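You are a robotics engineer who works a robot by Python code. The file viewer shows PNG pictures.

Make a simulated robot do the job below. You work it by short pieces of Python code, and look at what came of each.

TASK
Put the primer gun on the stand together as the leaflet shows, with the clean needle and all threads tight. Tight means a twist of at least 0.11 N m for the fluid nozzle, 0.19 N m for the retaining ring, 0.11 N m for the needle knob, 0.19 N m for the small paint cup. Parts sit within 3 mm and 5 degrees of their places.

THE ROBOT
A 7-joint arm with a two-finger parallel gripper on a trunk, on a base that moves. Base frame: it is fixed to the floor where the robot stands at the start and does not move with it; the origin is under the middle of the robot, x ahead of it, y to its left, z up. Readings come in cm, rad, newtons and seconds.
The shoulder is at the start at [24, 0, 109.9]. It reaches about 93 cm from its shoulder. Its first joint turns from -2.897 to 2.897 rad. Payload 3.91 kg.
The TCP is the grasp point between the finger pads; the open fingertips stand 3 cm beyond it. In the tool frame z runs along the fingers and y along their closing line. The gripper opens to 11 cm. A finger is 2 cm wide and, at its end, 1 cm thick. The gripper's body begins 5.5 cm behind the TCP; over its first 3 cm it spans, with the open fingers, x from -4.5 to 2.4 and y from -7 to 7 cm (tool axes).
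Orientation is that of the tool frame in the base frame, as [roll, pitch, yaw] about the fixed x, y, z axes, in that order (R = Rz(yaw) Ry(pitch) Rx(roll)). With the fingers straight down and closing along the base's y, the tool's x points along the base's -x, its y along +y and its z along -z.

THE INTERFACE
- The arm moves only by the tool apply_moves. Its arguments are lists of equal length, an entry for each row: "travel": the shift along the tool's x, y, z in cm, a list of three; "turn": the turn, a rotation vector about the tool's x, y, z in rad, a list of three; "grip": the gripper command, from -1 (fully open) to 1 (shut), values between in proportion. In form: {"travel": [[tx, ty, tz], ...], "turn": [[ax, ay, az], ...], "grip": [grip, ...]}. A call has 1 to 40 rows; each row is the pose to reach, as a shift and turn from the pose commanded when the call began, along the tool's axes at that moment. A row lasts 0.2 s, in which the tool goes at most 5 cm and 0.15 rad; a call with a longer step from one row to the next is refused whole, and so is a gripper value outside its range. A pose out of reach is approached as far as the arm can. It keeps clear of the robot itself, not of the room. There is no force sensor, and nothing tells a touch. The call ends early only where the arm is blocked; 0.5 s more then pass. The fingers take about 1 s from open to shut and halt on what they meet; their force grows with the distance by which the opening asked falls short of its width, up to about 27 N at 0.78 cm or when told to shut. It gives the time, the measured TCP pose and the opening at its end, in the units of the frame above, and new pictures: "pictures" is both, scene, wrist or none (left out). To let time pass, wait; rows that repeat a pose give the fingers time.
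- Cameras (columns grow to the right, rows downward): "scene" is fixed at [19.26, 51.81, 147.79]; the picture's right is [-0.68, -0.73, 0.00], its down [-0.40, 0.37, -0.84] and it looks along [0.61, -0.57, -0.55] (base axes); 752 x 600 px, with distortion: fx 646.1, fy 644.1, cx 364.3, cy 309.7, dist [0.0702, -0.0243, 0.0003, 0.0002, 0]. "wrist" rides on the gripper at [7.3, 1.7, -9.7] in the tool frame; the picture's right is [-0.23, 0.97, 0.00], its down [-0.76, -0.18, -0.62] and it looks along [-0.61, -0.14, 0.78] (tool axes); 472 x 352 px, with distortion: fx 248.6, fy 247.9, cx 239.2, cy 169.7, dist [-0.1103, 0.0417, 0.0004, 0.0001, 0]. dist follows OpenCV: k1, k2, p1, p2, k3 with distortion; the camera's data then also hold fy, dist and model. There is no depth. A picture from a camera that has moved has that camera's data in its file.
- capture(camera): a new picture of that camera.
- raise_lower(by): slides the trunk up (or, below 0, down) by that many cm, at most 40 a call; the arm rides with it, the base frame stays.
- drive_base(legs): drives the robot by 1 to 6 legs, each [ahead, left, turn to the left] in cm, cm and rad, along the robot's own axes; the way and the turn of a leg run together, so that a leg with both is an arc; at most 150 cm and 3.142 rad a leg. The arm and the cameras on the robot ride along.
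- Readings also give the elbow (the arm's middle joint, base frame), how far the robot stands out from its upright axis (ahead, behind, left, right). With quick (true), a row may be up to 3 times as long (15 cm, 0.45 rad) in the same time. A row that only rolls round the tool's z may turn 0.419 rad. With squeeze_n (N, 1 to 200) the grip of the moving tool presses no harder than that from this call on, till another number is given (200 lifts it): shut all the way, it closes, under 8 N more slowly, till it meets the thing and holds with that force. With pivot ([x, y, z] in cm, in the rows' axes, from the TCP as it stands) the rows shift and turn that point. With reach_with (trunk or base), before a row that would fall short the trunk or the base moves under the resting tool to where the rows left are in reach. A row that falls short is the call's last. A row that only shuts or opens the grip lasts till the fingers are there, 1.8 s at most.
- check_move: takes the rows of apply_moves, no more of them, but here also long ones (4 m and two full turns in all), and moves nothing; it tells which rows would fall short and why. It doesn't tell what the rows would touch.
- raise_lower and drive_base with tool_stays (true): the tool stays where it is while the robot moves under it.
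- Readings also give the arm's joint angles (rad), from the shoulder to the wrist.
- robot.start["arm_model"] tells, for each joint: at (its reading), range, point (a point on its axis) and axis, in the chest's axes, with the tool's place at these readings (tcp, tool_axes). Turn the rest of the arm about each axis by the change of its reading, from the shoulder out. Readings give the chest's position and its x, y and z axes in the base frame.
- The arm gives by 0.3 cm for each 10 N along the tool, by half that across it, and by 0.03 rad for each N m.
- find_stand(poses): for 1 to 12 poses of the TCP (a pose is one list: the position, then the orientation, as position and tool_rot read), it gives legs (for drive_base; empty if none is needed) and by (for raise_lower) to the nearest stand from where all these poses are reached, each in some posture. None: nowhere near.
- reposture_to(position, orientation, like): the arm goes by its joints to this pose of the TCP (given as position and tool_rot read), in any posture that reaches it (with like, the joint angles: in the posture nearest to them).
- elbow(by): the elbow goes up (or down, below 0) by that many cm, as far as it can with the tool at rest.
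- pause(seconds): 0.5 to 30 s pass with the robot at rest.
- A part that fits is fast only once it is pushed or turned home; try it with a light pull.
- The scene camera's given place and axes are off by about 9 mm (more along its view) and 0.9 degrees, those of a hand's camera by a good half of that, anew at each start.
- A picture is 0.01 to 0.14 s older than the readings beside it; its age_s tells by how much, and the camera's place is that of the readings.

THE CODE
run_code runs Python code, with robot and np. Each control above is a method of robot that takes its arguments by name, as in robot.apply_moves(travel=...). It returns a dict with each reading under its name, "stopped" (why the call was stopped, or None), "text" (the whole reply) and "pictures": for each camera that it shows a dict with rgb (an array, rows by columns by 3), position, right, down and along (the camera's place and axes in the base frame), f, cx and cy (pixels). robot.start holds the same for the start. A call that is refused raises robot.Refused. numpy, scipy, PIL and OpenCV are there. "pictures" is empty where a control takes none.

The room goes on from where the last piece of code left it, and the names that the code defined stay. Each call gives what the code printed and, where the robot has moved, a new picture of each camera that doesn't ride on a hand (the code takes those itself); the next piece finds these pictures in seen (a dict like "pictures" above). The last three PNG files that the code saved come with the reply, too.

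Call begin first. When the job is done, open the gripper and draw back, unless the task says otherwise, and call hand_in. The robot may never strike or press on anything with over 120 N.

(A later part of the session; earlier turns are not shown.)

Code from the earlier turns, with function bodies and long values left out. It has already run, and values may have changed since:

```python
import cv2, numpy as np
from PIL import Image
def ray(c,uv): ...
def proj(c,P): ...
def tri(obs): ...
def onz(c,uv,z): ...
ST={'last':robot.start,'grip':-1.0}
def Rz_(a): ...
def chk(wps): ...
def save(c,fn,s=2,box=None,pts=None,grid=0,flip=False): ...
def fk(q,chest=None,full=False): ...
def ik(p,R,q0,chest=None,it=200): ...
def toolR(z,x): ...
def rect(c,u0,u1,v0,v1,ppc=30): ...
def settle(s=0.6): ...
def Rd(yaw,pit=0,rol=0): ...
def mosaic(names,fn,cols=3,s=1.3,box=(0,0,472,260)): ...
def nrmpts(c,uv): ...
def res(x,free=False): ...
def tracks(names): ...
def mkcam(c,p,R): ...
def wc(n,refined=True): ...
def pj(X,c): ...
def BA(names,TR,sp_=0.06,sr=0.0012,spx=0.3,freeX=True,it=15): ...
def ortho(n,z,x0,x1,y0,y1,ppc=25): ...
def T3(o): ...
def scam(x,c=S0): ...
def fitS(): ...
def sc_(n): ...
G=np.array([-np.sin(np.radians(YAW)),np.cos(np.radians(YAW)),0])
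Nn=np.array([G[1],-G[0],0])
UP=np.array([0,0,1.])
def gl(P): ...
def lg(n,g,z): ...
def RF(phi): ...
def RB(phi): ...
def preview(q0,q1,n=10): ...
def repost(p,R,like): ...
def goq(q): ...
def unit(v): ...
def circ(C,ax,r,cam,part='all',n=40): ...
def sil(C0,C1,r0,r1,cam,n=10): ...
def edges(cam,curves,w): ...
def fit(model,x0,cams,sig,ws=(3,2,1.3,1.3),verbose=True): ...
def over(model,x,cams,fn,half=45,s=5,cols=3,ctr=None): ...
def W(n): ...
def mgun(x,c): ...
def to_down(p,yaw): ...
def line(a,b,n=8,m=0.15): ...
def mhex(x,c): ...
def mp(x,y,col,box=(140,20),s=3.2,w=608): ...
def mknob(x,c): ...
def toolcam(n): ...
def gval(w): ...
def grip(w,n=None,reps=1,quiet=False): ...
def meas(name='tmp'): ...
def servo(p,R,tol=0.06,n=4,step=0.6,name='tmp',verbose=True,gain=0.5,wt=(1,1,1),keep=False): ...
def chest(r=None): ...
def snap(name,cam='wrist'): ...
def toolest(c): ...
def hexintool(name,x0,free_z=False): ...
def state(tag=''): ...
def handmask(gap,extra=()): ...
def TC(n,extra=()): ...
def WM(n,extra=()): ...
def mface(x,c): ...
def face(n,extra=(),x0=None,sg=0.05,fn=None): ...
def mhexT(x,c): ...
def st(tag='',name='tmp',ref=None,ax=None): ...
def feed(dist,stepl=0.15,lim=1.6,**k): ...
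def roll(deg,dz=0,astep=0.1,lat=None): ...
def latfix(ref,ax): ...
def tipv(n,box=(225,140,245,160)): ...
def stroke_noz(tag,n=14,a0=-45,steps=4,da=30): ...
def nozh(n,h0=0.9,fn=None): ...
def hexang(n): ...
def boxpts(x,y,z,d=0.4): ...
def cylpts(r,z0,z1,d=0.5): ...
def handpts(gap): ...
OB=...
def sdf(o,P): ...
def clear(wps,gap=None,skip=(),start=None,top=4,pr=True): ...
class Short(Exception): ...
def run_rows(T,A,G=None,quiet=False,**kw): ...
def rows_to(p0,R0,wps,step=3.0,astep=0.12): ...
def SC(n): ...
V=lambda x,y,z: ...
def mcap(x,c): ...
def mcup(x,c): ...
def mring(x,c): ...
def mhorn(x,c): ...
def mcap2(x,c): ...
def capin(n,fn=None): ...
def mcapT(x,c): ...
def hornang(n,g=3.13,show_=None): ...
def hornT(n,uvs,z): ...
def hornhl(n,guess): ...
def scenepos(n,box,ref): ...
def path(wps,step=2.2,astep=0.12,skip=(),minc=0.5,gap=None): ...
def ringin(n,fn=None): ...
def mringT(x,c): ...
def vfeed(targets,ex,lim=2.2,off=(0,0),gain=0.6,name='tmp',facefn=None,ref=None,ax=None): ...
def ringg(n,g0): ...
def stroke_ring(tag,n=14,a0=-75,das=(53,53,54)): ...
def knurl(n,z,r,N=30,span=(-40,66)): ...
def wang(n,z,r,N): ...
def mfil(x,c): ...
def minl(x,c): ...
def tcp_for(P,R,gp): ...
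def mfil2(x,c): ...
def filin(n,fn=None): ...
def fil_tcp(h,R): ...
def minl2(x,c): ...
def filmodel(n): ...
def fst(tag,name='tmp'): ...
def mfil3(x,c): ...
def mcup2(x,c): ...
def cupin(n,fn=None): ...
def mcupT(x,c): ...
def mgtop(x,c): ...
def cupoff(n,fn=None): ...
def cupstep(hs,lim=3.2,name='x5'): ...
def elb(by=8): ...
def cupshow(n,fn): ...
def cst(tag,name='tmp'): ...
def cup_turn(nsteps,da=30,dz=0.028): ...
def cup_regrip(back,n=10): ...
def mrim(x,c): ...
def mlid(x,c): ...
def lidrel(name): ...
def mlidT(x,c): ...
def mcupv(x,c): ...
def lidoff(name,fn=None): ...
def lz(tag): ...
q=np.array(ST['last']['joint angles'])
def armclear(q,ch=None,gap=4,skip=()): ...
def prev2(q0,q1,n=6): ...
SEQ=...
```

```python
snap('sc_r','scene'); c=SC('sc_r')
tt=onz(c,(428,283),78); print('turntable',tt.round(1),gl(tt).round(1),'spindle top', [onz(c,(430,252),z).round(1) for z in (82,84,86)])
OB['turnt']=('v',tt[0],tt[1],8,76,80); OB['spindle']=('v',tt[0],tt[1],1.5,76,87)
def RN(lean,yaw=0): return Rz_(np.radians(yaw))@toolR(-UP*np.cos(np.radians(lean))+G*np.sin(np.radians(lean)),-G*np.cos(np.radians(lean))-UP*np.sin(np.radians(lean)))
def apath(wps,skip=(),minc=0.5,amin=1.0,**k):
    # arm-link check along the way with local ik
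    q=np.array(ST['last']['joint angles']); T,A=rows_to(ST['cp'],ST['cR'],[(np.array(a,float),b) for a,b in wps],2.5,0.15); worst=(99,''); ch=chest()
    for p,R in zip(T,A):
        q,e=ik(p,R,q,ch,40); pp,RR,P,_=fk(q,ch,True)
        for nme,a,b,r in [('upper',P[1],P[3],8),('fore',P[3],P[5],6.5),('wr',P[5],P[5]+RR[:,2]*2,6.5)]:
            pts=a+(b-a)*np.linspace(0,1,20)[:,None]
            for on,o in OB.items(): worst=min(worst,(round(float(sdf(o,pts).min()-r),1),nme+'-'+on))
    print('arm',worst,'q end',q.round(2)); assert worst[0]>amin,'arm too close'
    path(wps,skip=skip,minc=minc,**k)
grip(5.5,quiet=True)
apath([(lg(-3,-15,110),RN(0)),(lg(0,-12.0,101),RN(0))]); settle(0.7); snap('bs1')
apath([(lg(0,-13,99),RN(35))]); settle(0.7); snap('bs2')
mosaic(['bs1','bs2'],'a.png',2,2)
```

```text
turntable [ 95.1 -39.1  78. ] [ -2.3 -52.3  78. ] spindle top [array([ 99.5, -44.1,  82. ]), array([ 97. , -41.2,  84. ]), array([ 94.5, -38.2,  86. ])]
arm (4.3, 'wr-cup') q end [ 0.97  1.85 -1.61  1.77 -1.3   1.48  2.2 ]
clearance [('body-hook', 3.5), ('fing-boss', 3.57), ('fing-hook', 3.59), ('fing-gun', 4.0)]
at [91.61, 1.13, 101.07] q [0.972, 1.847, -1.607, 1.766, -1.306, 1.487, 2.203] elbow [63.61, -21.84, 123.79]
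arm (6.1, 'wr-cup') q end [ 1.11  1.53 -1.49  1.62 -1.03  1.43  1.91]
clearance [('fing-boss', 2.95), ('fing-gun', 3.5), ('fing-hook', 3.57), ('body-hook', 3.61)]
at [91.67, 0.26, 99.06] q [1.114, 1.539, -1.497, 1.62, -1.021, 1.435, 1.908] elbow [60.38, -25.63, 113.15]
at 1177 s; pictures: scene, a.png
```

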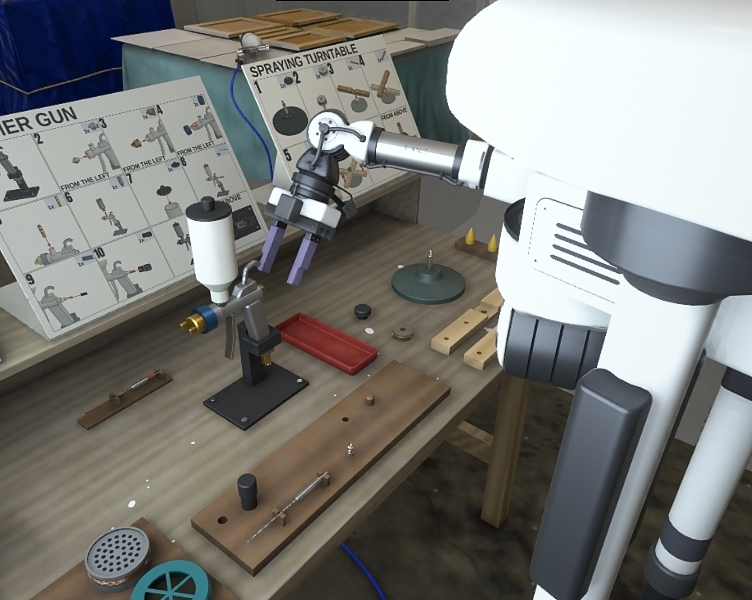

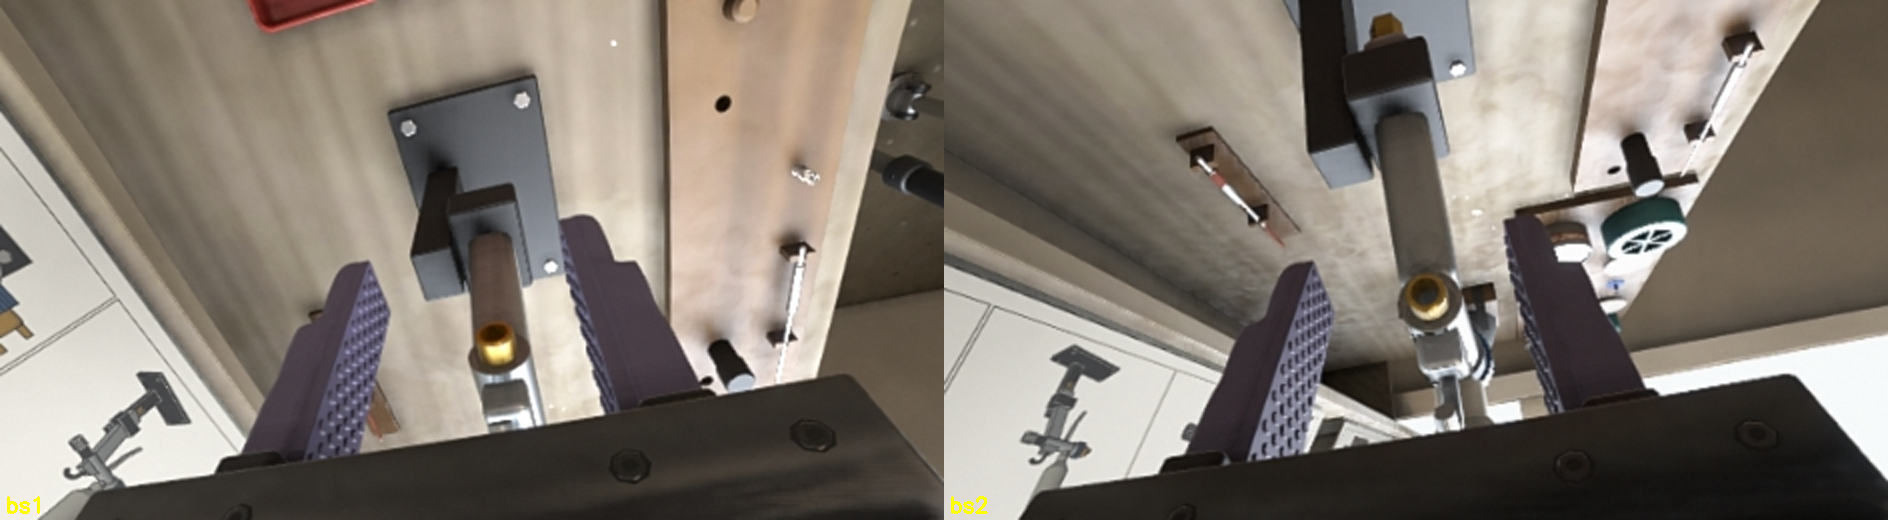

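```python
B0=lg(0.05,-8.05,96.03)
def around(R,off): return B0-R@V(*off)
R=RN(35,-45); apath([(around(R,(-1.0,0,6.0)),R)]); settle(0.7); snap('bs3')
R=RN(10,-80); apath([(around(R,(1.0,0,5.5)),R)]); settle(0.7); snap('bs4')
R=RN(30,22); apath([(around(RN(30,-30),(0,0,7.0)),RN(30,-30)),(around(R,(-1.0,0,6.0)),R)]); settle(0.7); snap('bs5')
R=RN(50,0); apath([(around(R,(-1.5,0,5.5)),R)]); settle(0.7); snap('bs6')
ims=[]
for n in ['bs1','bs2','bs3','bs4','bs5','bs6']:
    u,v=proj(W(n),B0)[0]; ims.append(save(n,None,9,(int(u)-35,int(v)-35,int(u)+35,int(v)+35),pts=[(u,v)]))
Image.fromarray(np.vstack([np.hstack(ims[:3]),np.hstack(ims[3:])])).save('a.png')
```

```text
arm (11.9, 'wr-cup') q end [ 1.36  1.71 -1.57  2.09 -1.3   0.91  2.88]
clearance [('fing-gun', 1.85), ('fing-boss', 2.57), ('fing-hook', 2.75), ('fing-cup', 4.66)]
at [88.5, 1.51, 100.45] q [1.356, 1.696, -1.571, 2.087, -1.316, 0.911, 2.885] elbow [52.25, -29.23, 119.16]
arm (-0.5, 'wr-cup') q end [ 0.73  2.16 -2.26  2.03 -0.49  0.63  3.  ]
Traceback (most recent call last):
  File "code120", line 4, in <module>
    R=RN(10,-80); apath([(around(R,(1.0,0,5.5)),R)]); settle(0.7); snap('bs4')
                  ~~~~~^^^^^^^^^^^^^^^^^^^^^^^^^^^^^
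  File "code119", line 13, in apath
    print('arm',worst,'q end',q.round(2)); assert worst[0]>amin,'arm too close'
                                                  ^^^^^^^^^^^^^
AssertionError: arm too close
at 1179 s; pictures: scene
```

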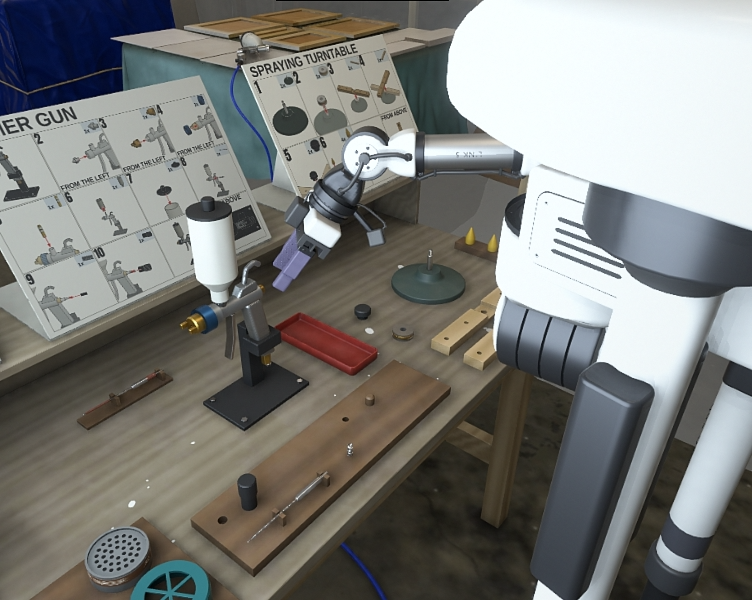

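```python
R=RN(38,20); apath([(around(RN(38,-20),(-1,0,7.0)),RN(38,-20)),(around(R,(-1.0,0,6.0)),R)]); settle(0.7); snap('bs5')
R=RN(55,0); apath([(around(R,(-0.5,0,5.0)),R)]); settle(0.7); snap('bs6')
ims=[]
for n in ['bs1','bs2','bs3','bs5','bs6','bs6']:
    u,v=proj(W(n),B0)[0]; ims.append(save(n,None,9,(int(u)-35,int(v)-35,int(u)+35,int(v)+35),pts=[(u,v)]))
Image.fromarray(np.vstack([np.hstack(ims[:3]),np.hstack(ims[3:])])).save('a.png')
```

```text
arm (12.9, 'wr-cup') q end [ 0.94  1.53 -1.47  1.39 -0.96  1.68  1.58]
clearance [('fing-gun', 2.07), ('fing-hook', 2.76), ('fing-boss', 2.98), ('fing-cup', 5.37)]
at [93.27, 1.21, 100.23] q [0.937, 1.55, -1.47, 1.377, -0.941, 1.684, 1.585] elbow [65.32, -21.89, 112.92]
arm (11.9, 'wr-leaf') q end [ 1.14  1.38 -1.45  1.53 -0.84  1.45  1.79]
clearance [('fing-boss', 2.42), ('fing-gun', 2.45), ('fing-hook', 2.84), ('fing-stand', 5.45)]
at [91.78, 0.63, 98.41] q [1.127, 1.382, -1.452, 1.515, -0.831, 1.456, 1.789] elbow [59.43, -25.71, 107.06]
at 1185 s; pictures: scene, a.png
```

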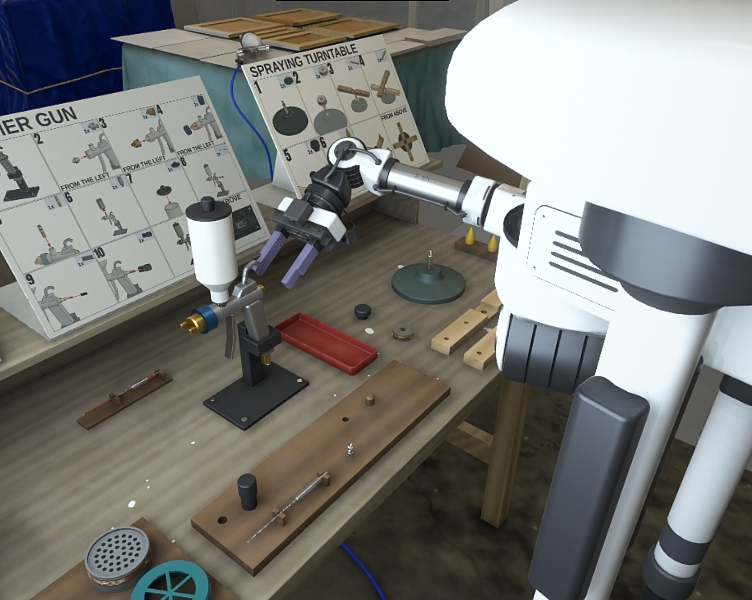

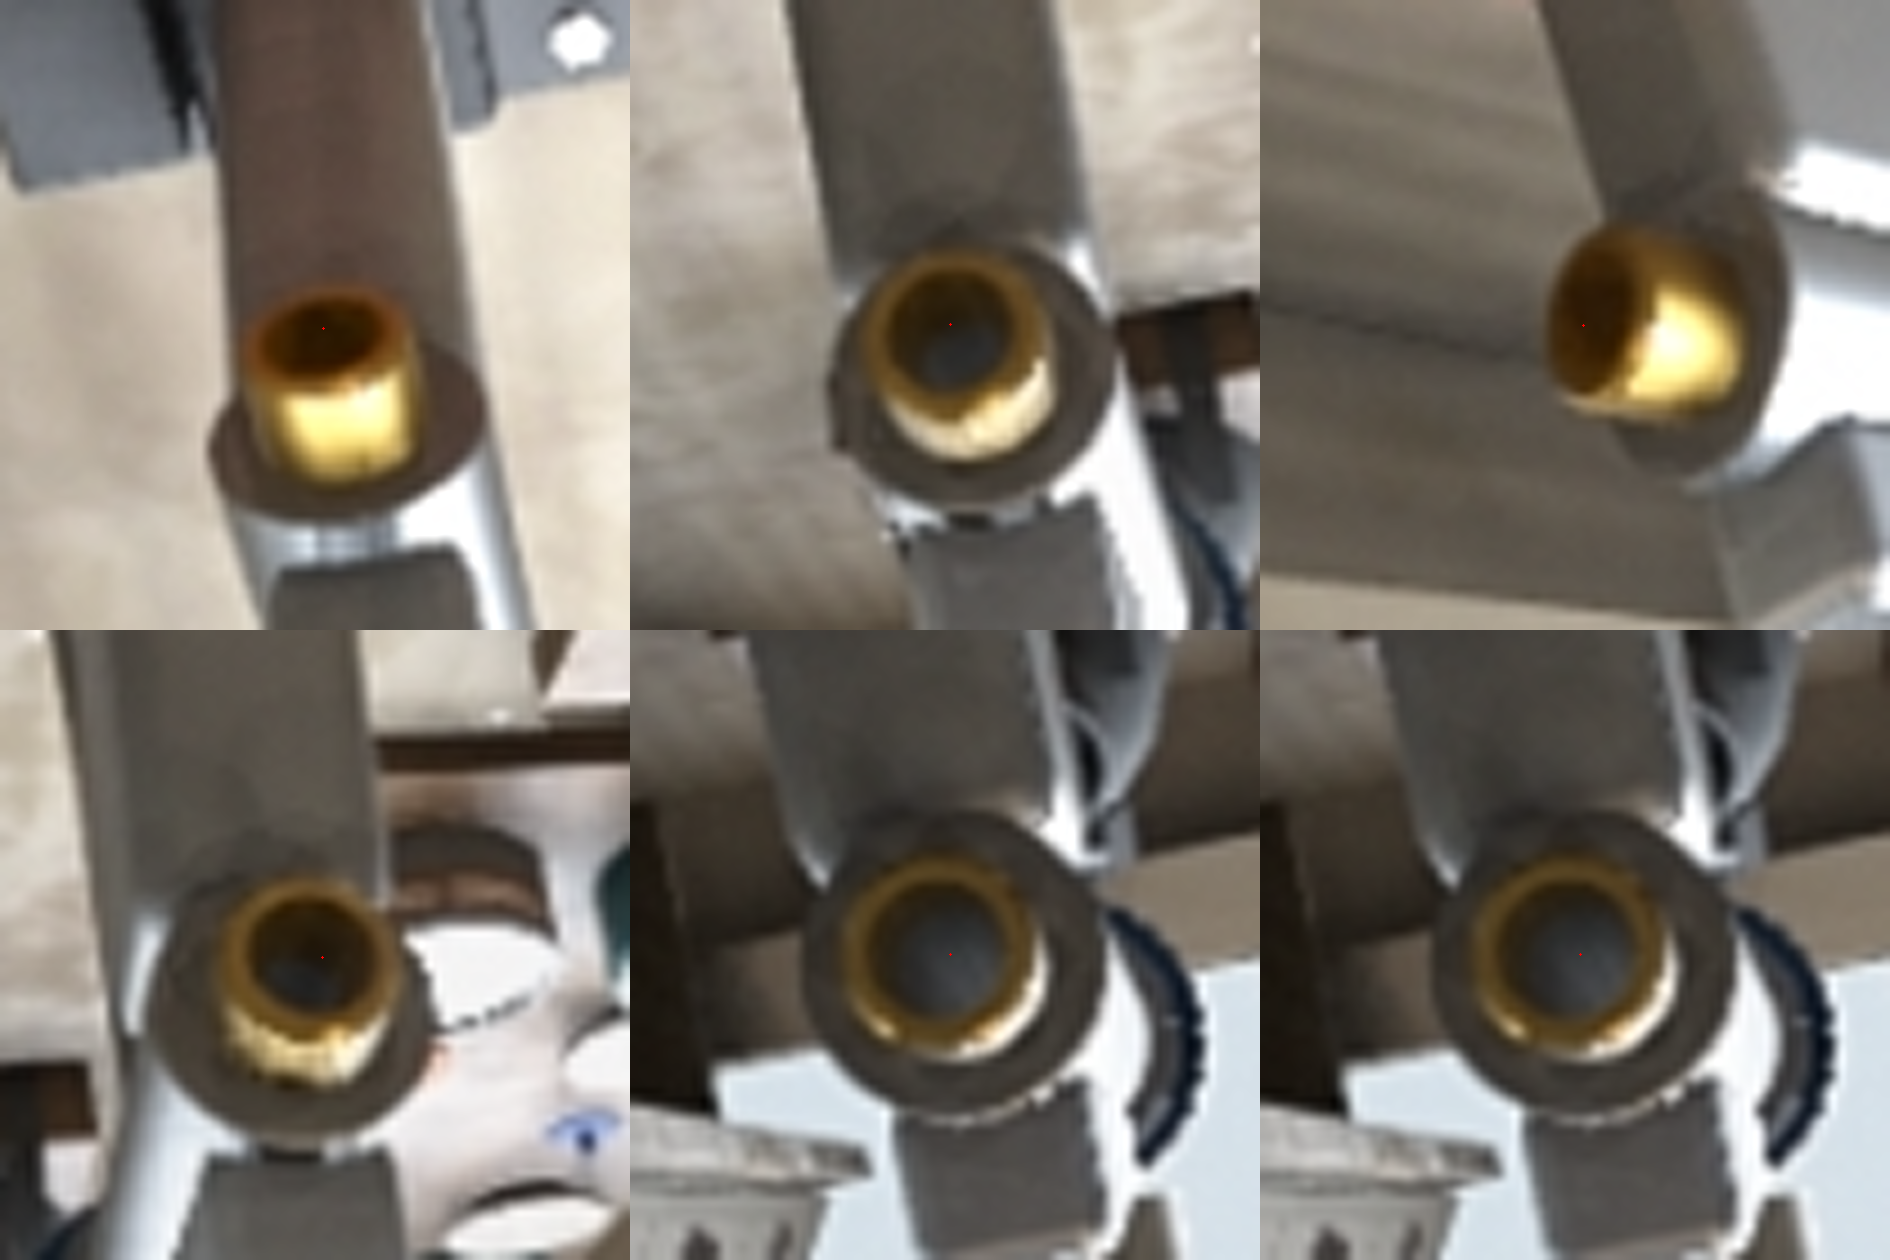

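```python
def mboss(x,c):
    E=lg(x[0],x[1],x[2]); F=E+G*x[5]
    return [circ(E,G,x[3],c,'far',n=40),circ(E,G,x[4],c,n=30),circ(F,G,x[3]+0.0,c,'near',n=30),circ(F,G,1.2,c,'near',n=40)]
cams=[WM(n) for n in ['bs1','bs2','bs3','bs5','bs6']]
xb=fit(mboss,[0.08,-8.0,96.05,0.72,0.52,1.0],cams,[.2,.3,.2,.1,.1,.2],ws=(2,1.5,1.2,1.2)); over(mboss,xb,cams,'a.png',30,10)
for c in cams: print(c['name'],fit(mboss,xb,[c],[.2,.01,.2,.001,.001,.001],ws=(1.5,1.2),verbose=False)[:3].round(2))
```

```text
fit [ 0.087 -7.941 96.052  0.602  0.556  1.03 ] sd [0.004 0.009 0.006 0.006 0.005 0.013] med 0.45 405
bs1 [ 0.08 -7.94 96.06]
bs2 [ 0.06 -7.94 96.1 ]
bs3 [ 0.08 -7.94 95.95]
bs5 [ 0.1  -7.94 96.02]
bs6 [ 0.14 -7.94 96.06]
at 1185 s; pictures: a.png
```

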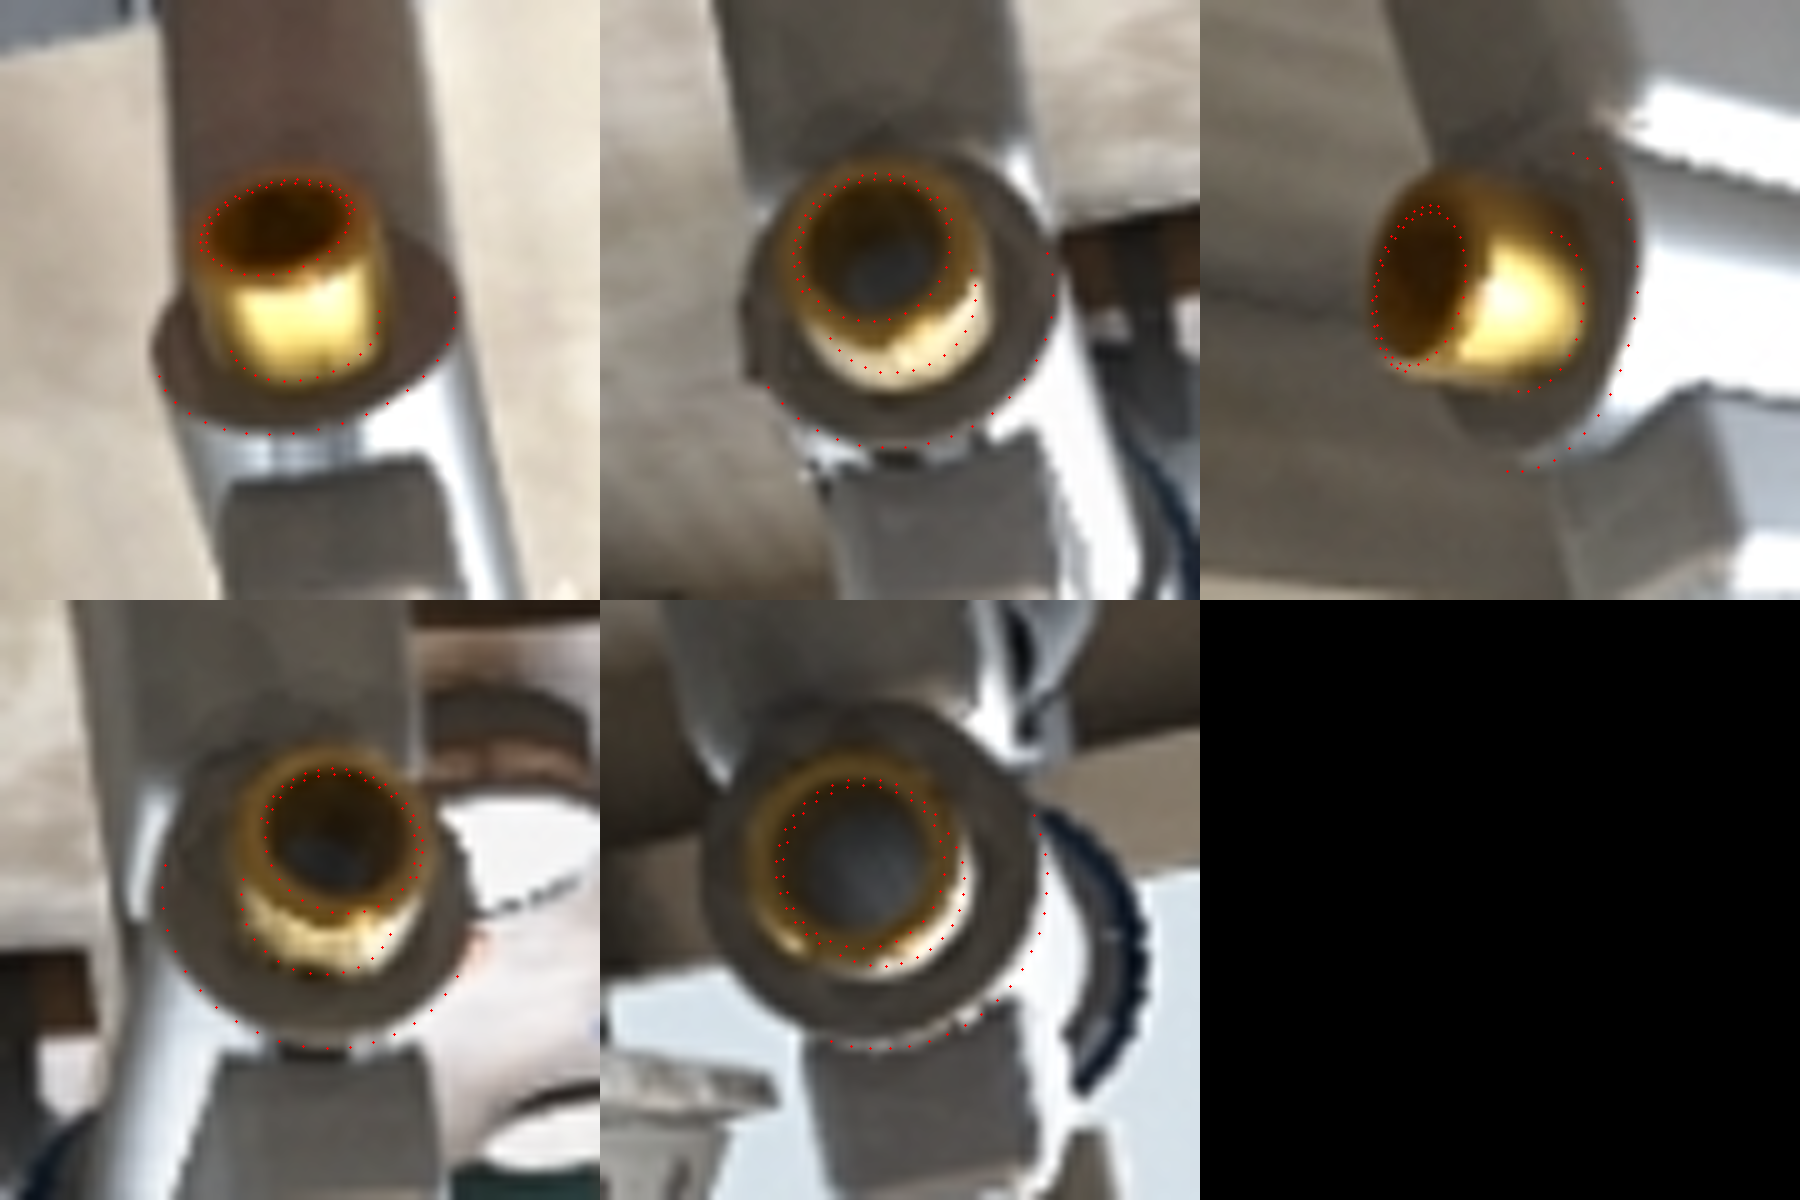

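```python
xb=fit(mboss,[0.09,-7.95,96.05,0.75,0.55,1.0],cams,[.2,.3,.2,.003,.003,.2],ws=(1.3,1.0,1.0))
BM=lg(*xb[:3]); print(gl(V(65.6,26.4,79.2)),gl(V(67.84,11.9,79.2)),gl(V(69.1,6.4,79)),gl(V(71.39,22.45,80)))
apath([(lg(-2,-16,101),RN(35)),(lg(-20,-8,97),RN(20)),(lg(-22,1.0,87.5),RN(0))]); settle(0.7); snap('nd1')
apath([(lg(-22,9,87.5),RN(0))]); settle(0.7); snap('nd2')
mosaic(['nd1','nd2'],'a.png',2,2)
```

```text
fit [ 0.105 -7.901 95.999  0.749  0.55   1.021] sd [0.004 0.009 0.006 0.003 0.003 0.013] med 0.33 391
[-21.975  16.801  79.2  ] [-21.877   2.13   79.2  ] [-21.434  -3.496  79.   ] [-16.824  12.048  80.   ]
arm (12.2, 'fore-cup') q end [ 0.99  1.79 -1.86  2.55 -1.68  1.23  2.97]
clearance [('fing-boss', 2.84), ('fing-hook', 3.01), ('fing-gun', 3.27), ('body-hook', 5.04)]
at [67.83, 11.08, 87.52] q [0.998, 1.742, -1.859, 2.545, -1.714, 1.267, 2.969] elbow [63.44, -23.33, 119.04]
arm (9.1, 'upper-board') q end [ 0.83  0.98 -1.61  2.5  -1.98  2.01  3.  ]
clearance [('fing-knob', 2.47), ('fing-needle', 5.1), ('fing-spring', 6.61), ('fing-board', 6.92)]
at [66.81, 18.66, 87.44] q [0.827, 0.99, -1.606, 2.494, -1.97, 2.0, 3.014] elbow [64.05, -14.77, 93.86]
at 1193 s; pictures: scene, a.png
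```

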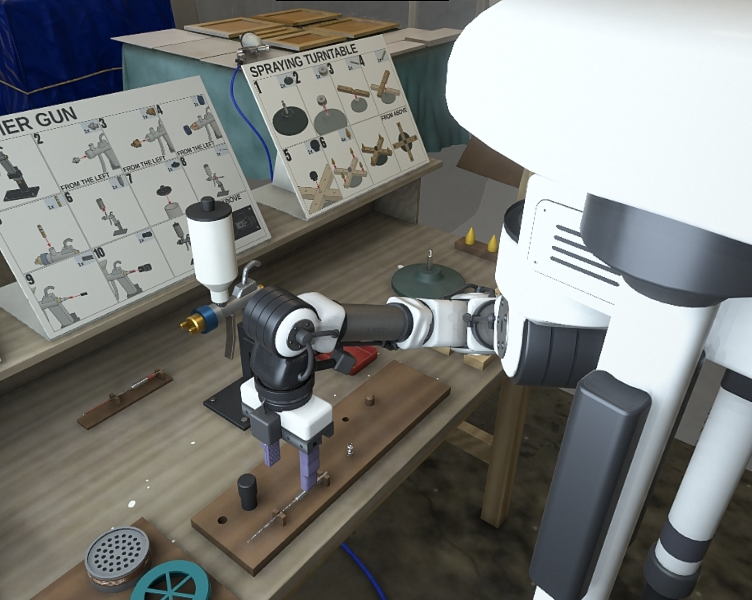

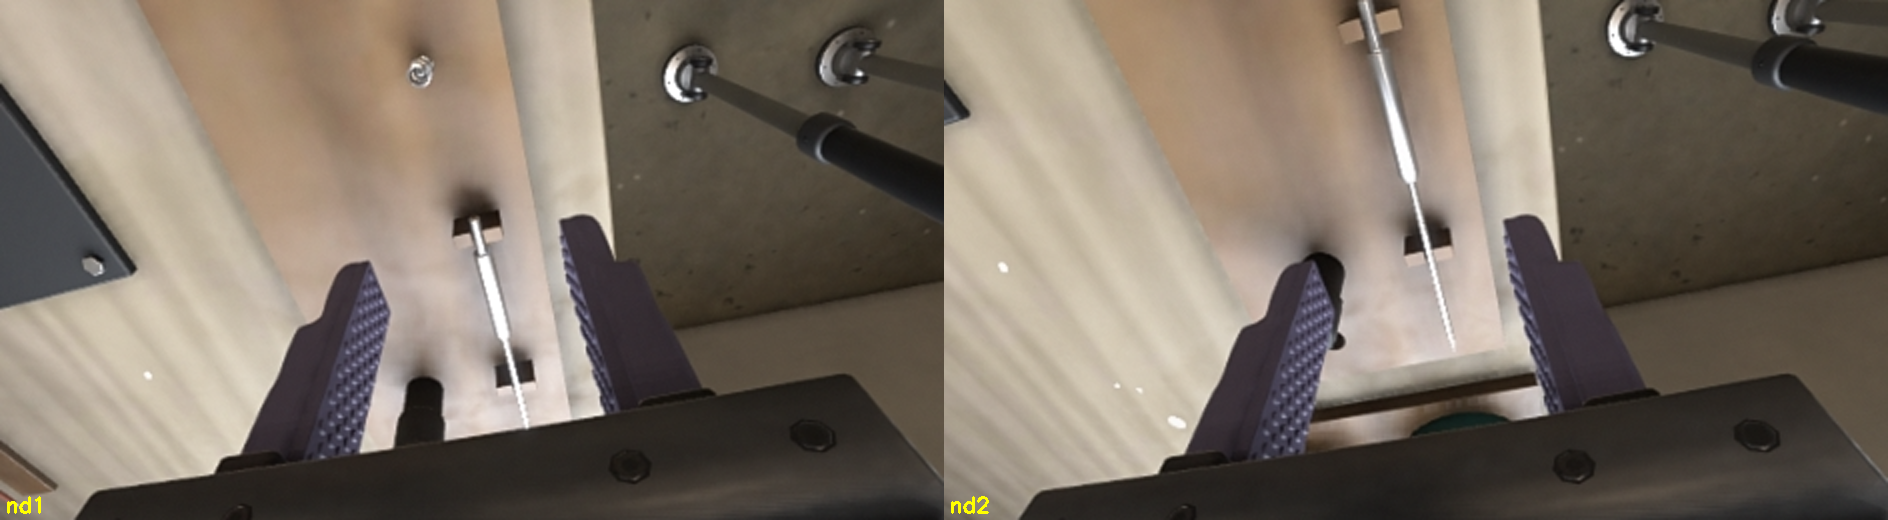

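```python
apath([(lg(-22,2,88),RN(15))]); elb(20); print(ST['last']['joint angles'],ST['last']['elbow']); snap('nd3')
def npts(x):
    T=lg(x[0],x[1],x[2]); d=unit(G+x[3]*Nn+x[4]*UP); return T,d
def mneedle(x,c):
    T,d=npts(x); P=lambda s:T+d*s
    return sil(P(0.1),P(x[5]-0.1),x[8],x[8],c,6)+sil(P(x[5]+0.2),P(x[6]-0.4),x[9],x[9],c,14)+sil(P(x[6]+0.4),P(13.2),x[10],x[10],c,20)
ims=[]
for n in ['lid2','lid3','lid4','nd1','nd2','nd3']:
    u,v=proj(W(n),lg(-21.9,4.5,79.2))[0]; u=int(np.clip(u,60,410)); v=int(np.clip(v,50,300)); ims.append(save(n,None,5.5,(u-60,v-50,u+60,v+50),grid=10))
Image.fromarray(np.vstack([np.hstack(ims[:3]),np.hstack(ims[3:])])).save('a.png')
```

```text
arm (10.4, 'upper-board') q end [ 1.3   0.95 -1.63  2.54 -1.86  1.82  2.63]
clearance [('fing-knob', 3.29), ('fing-needle', 5.15), ('fing-board', 6.97), ('fing-spring', 7.17)]
at [67.85, 11.65, 87.74] q [1.297, 1.066, -1.667, 2.539, -1.819, 1.698, 2.653] elbow [53.09, -23.96, 96.17]
[1.183, 1.655, -1.85, 2.532, -1.649, 1.1, 2.747] [57.9, -26.78, 116.3]
at 1196 s; pictures: scene, a.png
```

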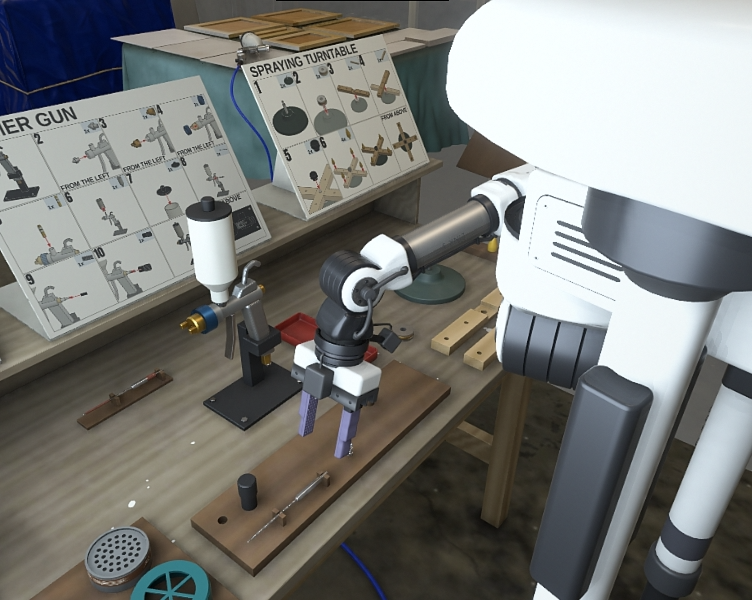

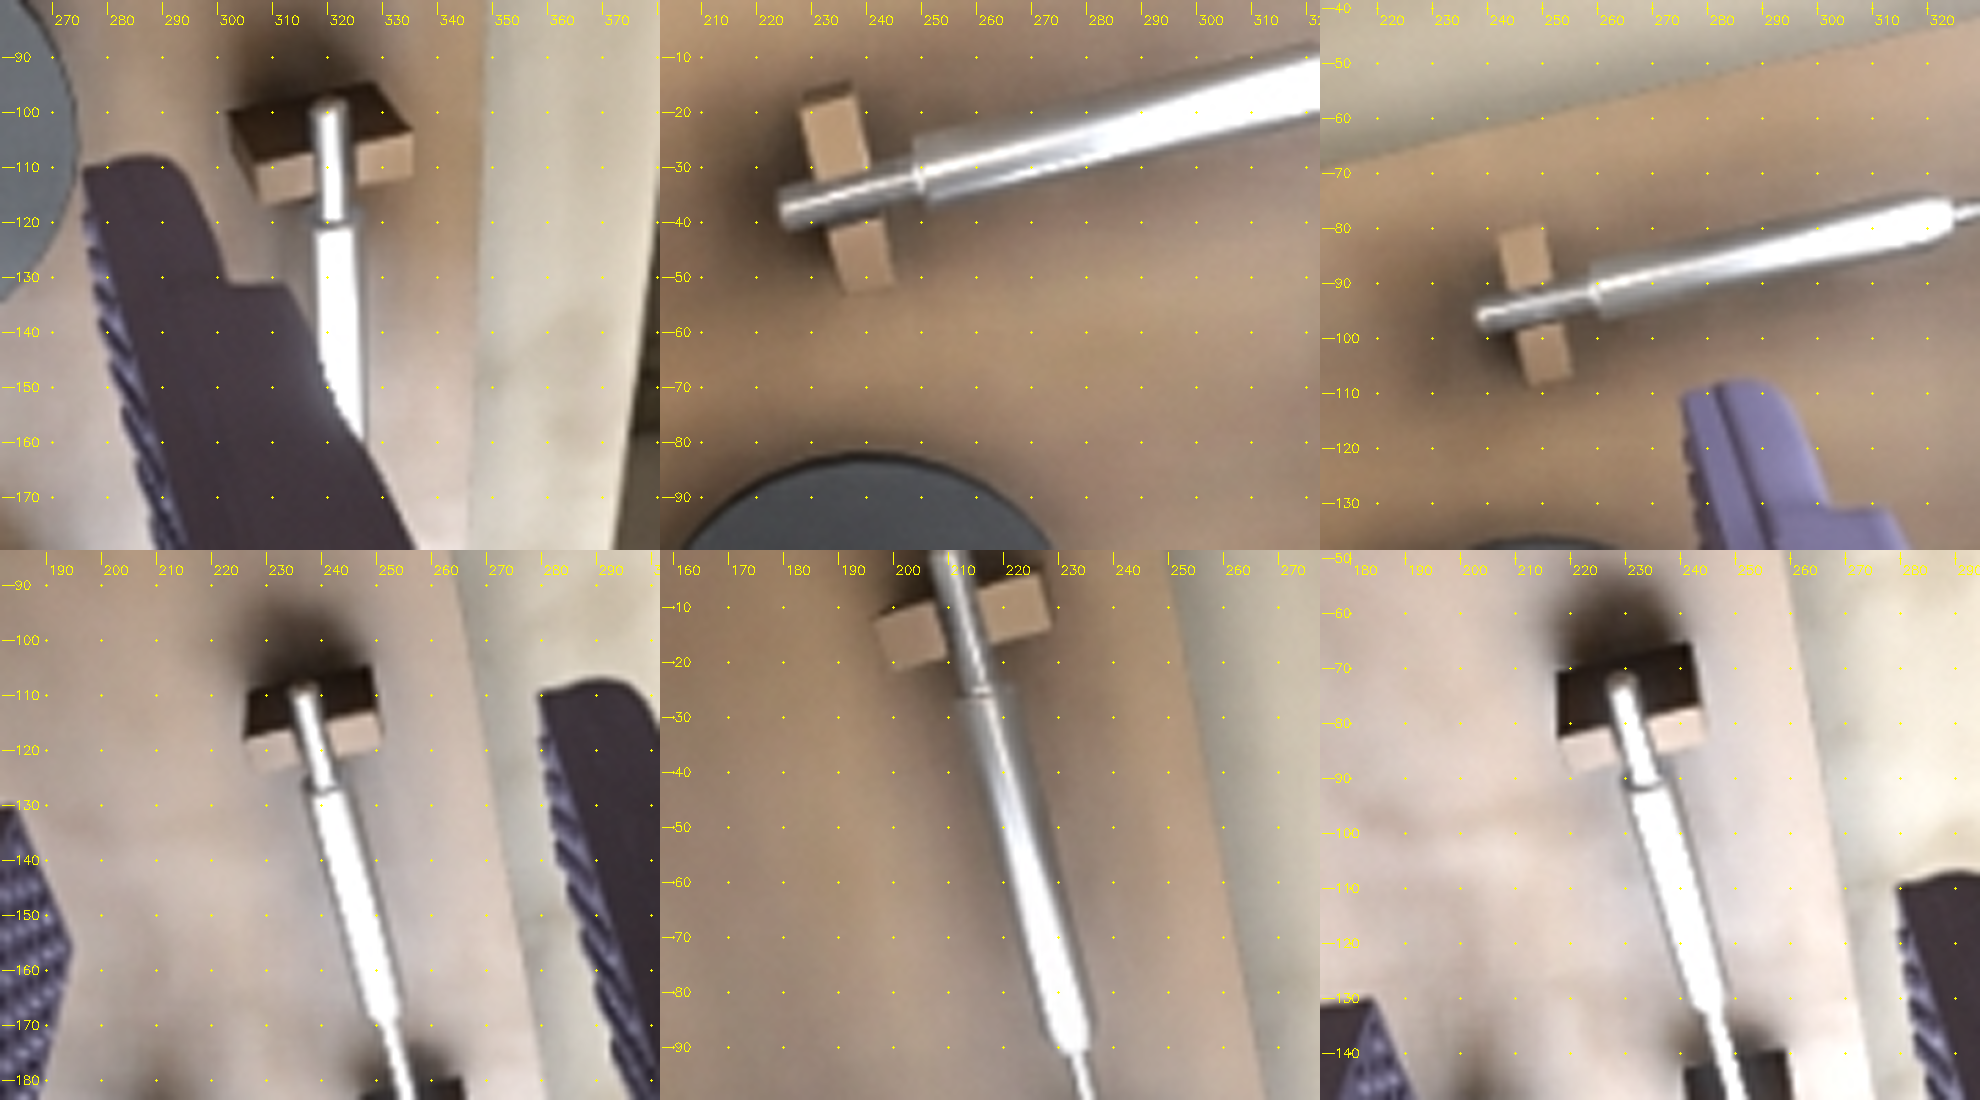

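```python
def T_(o):
    P,e=tri([(W(n),uv) for n,uv in o.items()]); print(gl(P).round(2),e); return P
NT=T_({'lid2':(320.5,99),'lid3':(224.8,37.6),'lid4':(238.3,96.3),'nd1':(236.5,109),'nd3':(229.3,72.3)})
NS=T_({'lid2':(321,119.3),'lid3':(249.5,31),'lid4':(259.7,91.5),'nd1':(240.3,126.3),'nd2':(216.7,25.5),'nd3':(233.5,90.5)})
NF=T_({'lid4':(324.5,77.7),'nd1':(251.7,169),'nd2':(232.8,90.5),'nd3':(246,132.7)})
NP=T_({'lid4':(448,53),'nd2':(255.5,174.5)})
print('block corners'); 
T_({'lid3':(231.5,17),'lid4':(242,80.7),'nd1':(251,117.3),'nd2':(227,4)}) 
T_({'lid3':(236.3,53.3),'lid4':(247.5,108.5),'nd1':(226.5,118),'nd2':(196.5,12.5),'nd3':(217.7,82.5),'lid2':(306,111)})
T_({'lid3':(245,51.5),'lid4':(255.3,107),'nd1':(228,124),'nd2':(199.7,21.7),'nd3':(219.7,88.7),'lid2':(307.5,117)})
ims=[]
for n in ['lid4','nd2','nd3']:
    uv=proj(W(n),NP); u,v=uv[0]; u=int(np.clip(u,30,440)); v=int(np.clip(v,30,320)); ims.append(save(n,None,10,(u-30,v-30,u+30,v+30),grid=10,pts=uv))
Image.fromarray(np.hstack(ims)).save('a.png')
```

```text
[-21.96   2.16  78.96] [0.03, 0.03, 0.01, 0.05, 0.02]
[-21.95   3.7   79.04] [0.02, 0.07, 0.03, 0.07, 0.08, 0.06]
[-21.96   8.23  79.28] [0.05, 0.01, 0.07, 0.02]
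[-21.96  17.9   77.64] [0.02, 0.02]
block corners
[-22.98   2.72  79.74] [0.17, 0.09, 0.07, 0.18]
[-20.95   2.64  79.19] [0.03, 0.01, 0.04, 0.06, 0.03, 0.09]
[-20.96   3.19  79.2 ] [0.0, 0.03, 0.03, 0.06, 0.04, 0.0]
at 1196 s; pictures: a.png
```

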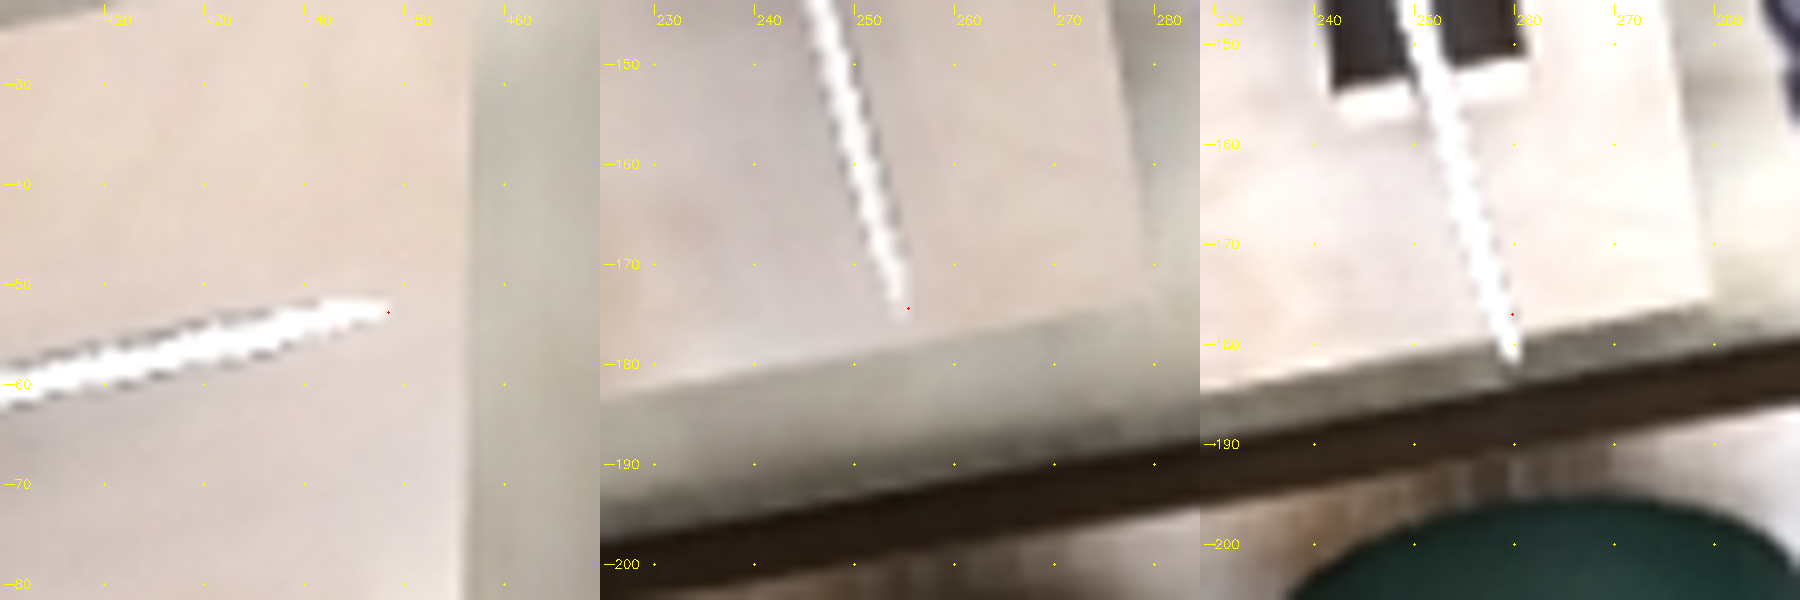

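```python
NP=T_({'lid4':(448.5,52.6),'nd2':(255,175.5),'nd3':(260,182)})
NC=lg(-21.96,9.5,79.1)
R=RN(15,62); apath([(lg(-21,4,89),RN(15,30)),(NC-R@V(-1.5,0,7.0),R)]); settle(0.7); snap('nd4')
snap('sc_n','scene')
save('nd4','a.png',3,(40,0,440,230),grid=20)
```

```text
[-21.98  16.87  79.07] [0.04, 0.05, 0.02]
arm (5.9, 'fore-cup') q end [ 0.79  1.61 -1.86  2.28 -1.47  1.26  1.78]
clearance [('fing-knob', -0.08), ('fing-needle', 2.72), ('fing-board', 4.74), ('wrist-cup', 5.96)]
Traceback (most recent call last):
  File "code126", line 3, in <module>
    R=RN(15,62); apath([(lg(-21,4,89),RN(15,30)),(NC-R@V(-1.5,0,7.0),R)]); settle(0.7); snap('nd4')
                 ~~~~~^^^^^^^^^^^^^^^^^^^^^^^^^^^^^^^^^^^^^^^^^^^^^^^^^^^
  File "code119", line 14, in apath
    path(wps,skip=skip,minc=minc,**k)
    ~~~~^^^^^^^^^^^^^^^^^^^^^^^^^^^^^
  File "code71", line 3, in path
    cl=clear(wps,skip=skip,gap=gap); assert cl>minc,'too close'
                                            ^^^^^^^
AssertionError: too close
at 1196 s; pictures: none, as the robot has not moved
```

```python
R=RN(15,62); apath([(lg(-21,4,90),RN(15,30)),(NC-R@V(-2.0,0,9.5),R)],minc=1.2); settle(0.7); snap('nd4')
snap('sc_n','scene')
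save('nd4','a.png',3,(40,0,440,230),grid=20)
```

```text
arm (4.8, 'fore-cup') q end [ 0.81  1.63 -1.8   2.27 -1.41  1.3   1.74]
clearance [('fing-knob', 2.23), ('wrist-cup', 4.83), ('cam-cup', 4.95), ('fing-needle', 5.11)]
at [70.73, 17.79, 87.73] q [0.803, 1.634, -1.805, 2.262, -1.403, 1.299, 1.742] elbow [68.56, -18.38, 115.5]
at 1200 s; pictures: scene, a.png
```

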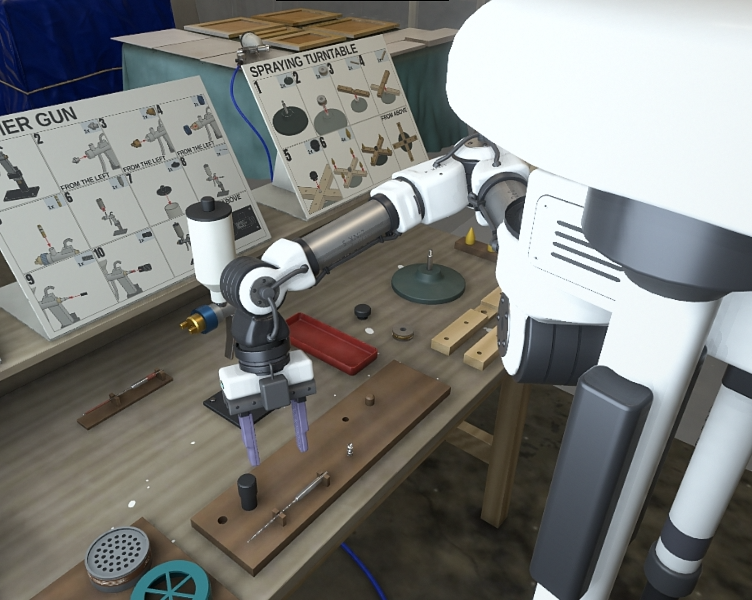

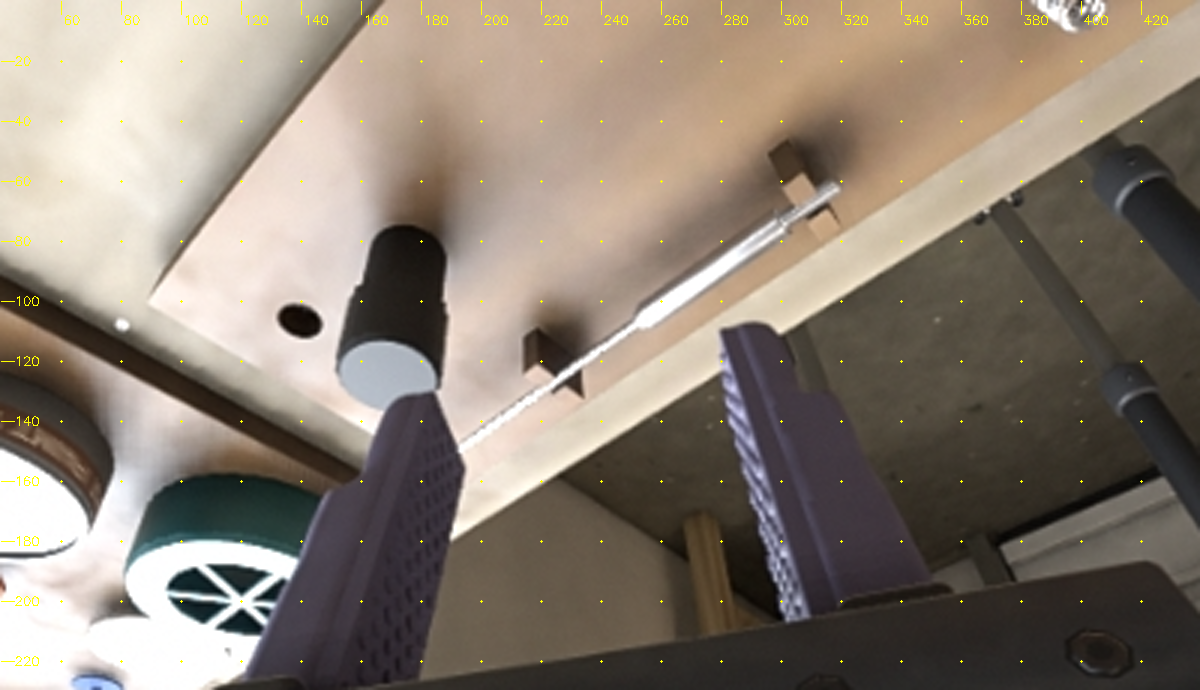

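```python
cams=[WM(n) for n in ['lid2','lid3','lid4','nd1','nd2','nd3','nd4']]
xn=fit(mneedle,[-21.96,2.16,79.05,0,0,1.54,6.1,14.7,0.25,0.38,0.13],cams,[.1,.01,.2,.01,.02,.01,.01,.01,.05,.05,.05],ws=(1.5,1.2,1.0,1.0))
over(mneedle,xn,[cams[i] for i in (2,4,6,5)],'a.png',85,5,cols=2)
for s in (0,1.54,6.1,12,14.7):
    T,d=npts(xn); print(s,gl(T+d*s).round(2))
# centre line of nd4 on plane n=-21.96
c=W('nd4')
for uv in [(318.7,62),(300,73.7),(252,107),(223,127.7),(200,144)]:
    o,d=ray(c,uv); t=(-21.96-gl(o)[0])/(d@Nn); print(uv,gl(o+d*t).round(2))
```

```text
fit [-21.934   2.16   79.129  -0.004  -0.004   1.54    6.1    14.7     0.128   0.233   0.104] sd [0.004 0.01  0.015 0.001 0.002 0.01  0.01  0.01  0.004 0.004 0.004] med 0.22 463
0 [-21.93   2.16  79.13]
1.54 [-21.94   3.7   79.12]
6.1 [-21.96   8.26  79.11]
12 [-21.98  14.16  79.08]
14.7 [-22.    16.86  79.07]
(318.7, 62) [-21.96   2.16  79.17]
(300, 73.7) [-21.96   3.7   79.05]
(252, 107) [-21.96   8.31  79.05]
(223, 127.7) [-21.96  11.62  79.09]
(200, 144) [-21.96  14.64  79.08]
at 1200 s; pictures: a.png
```

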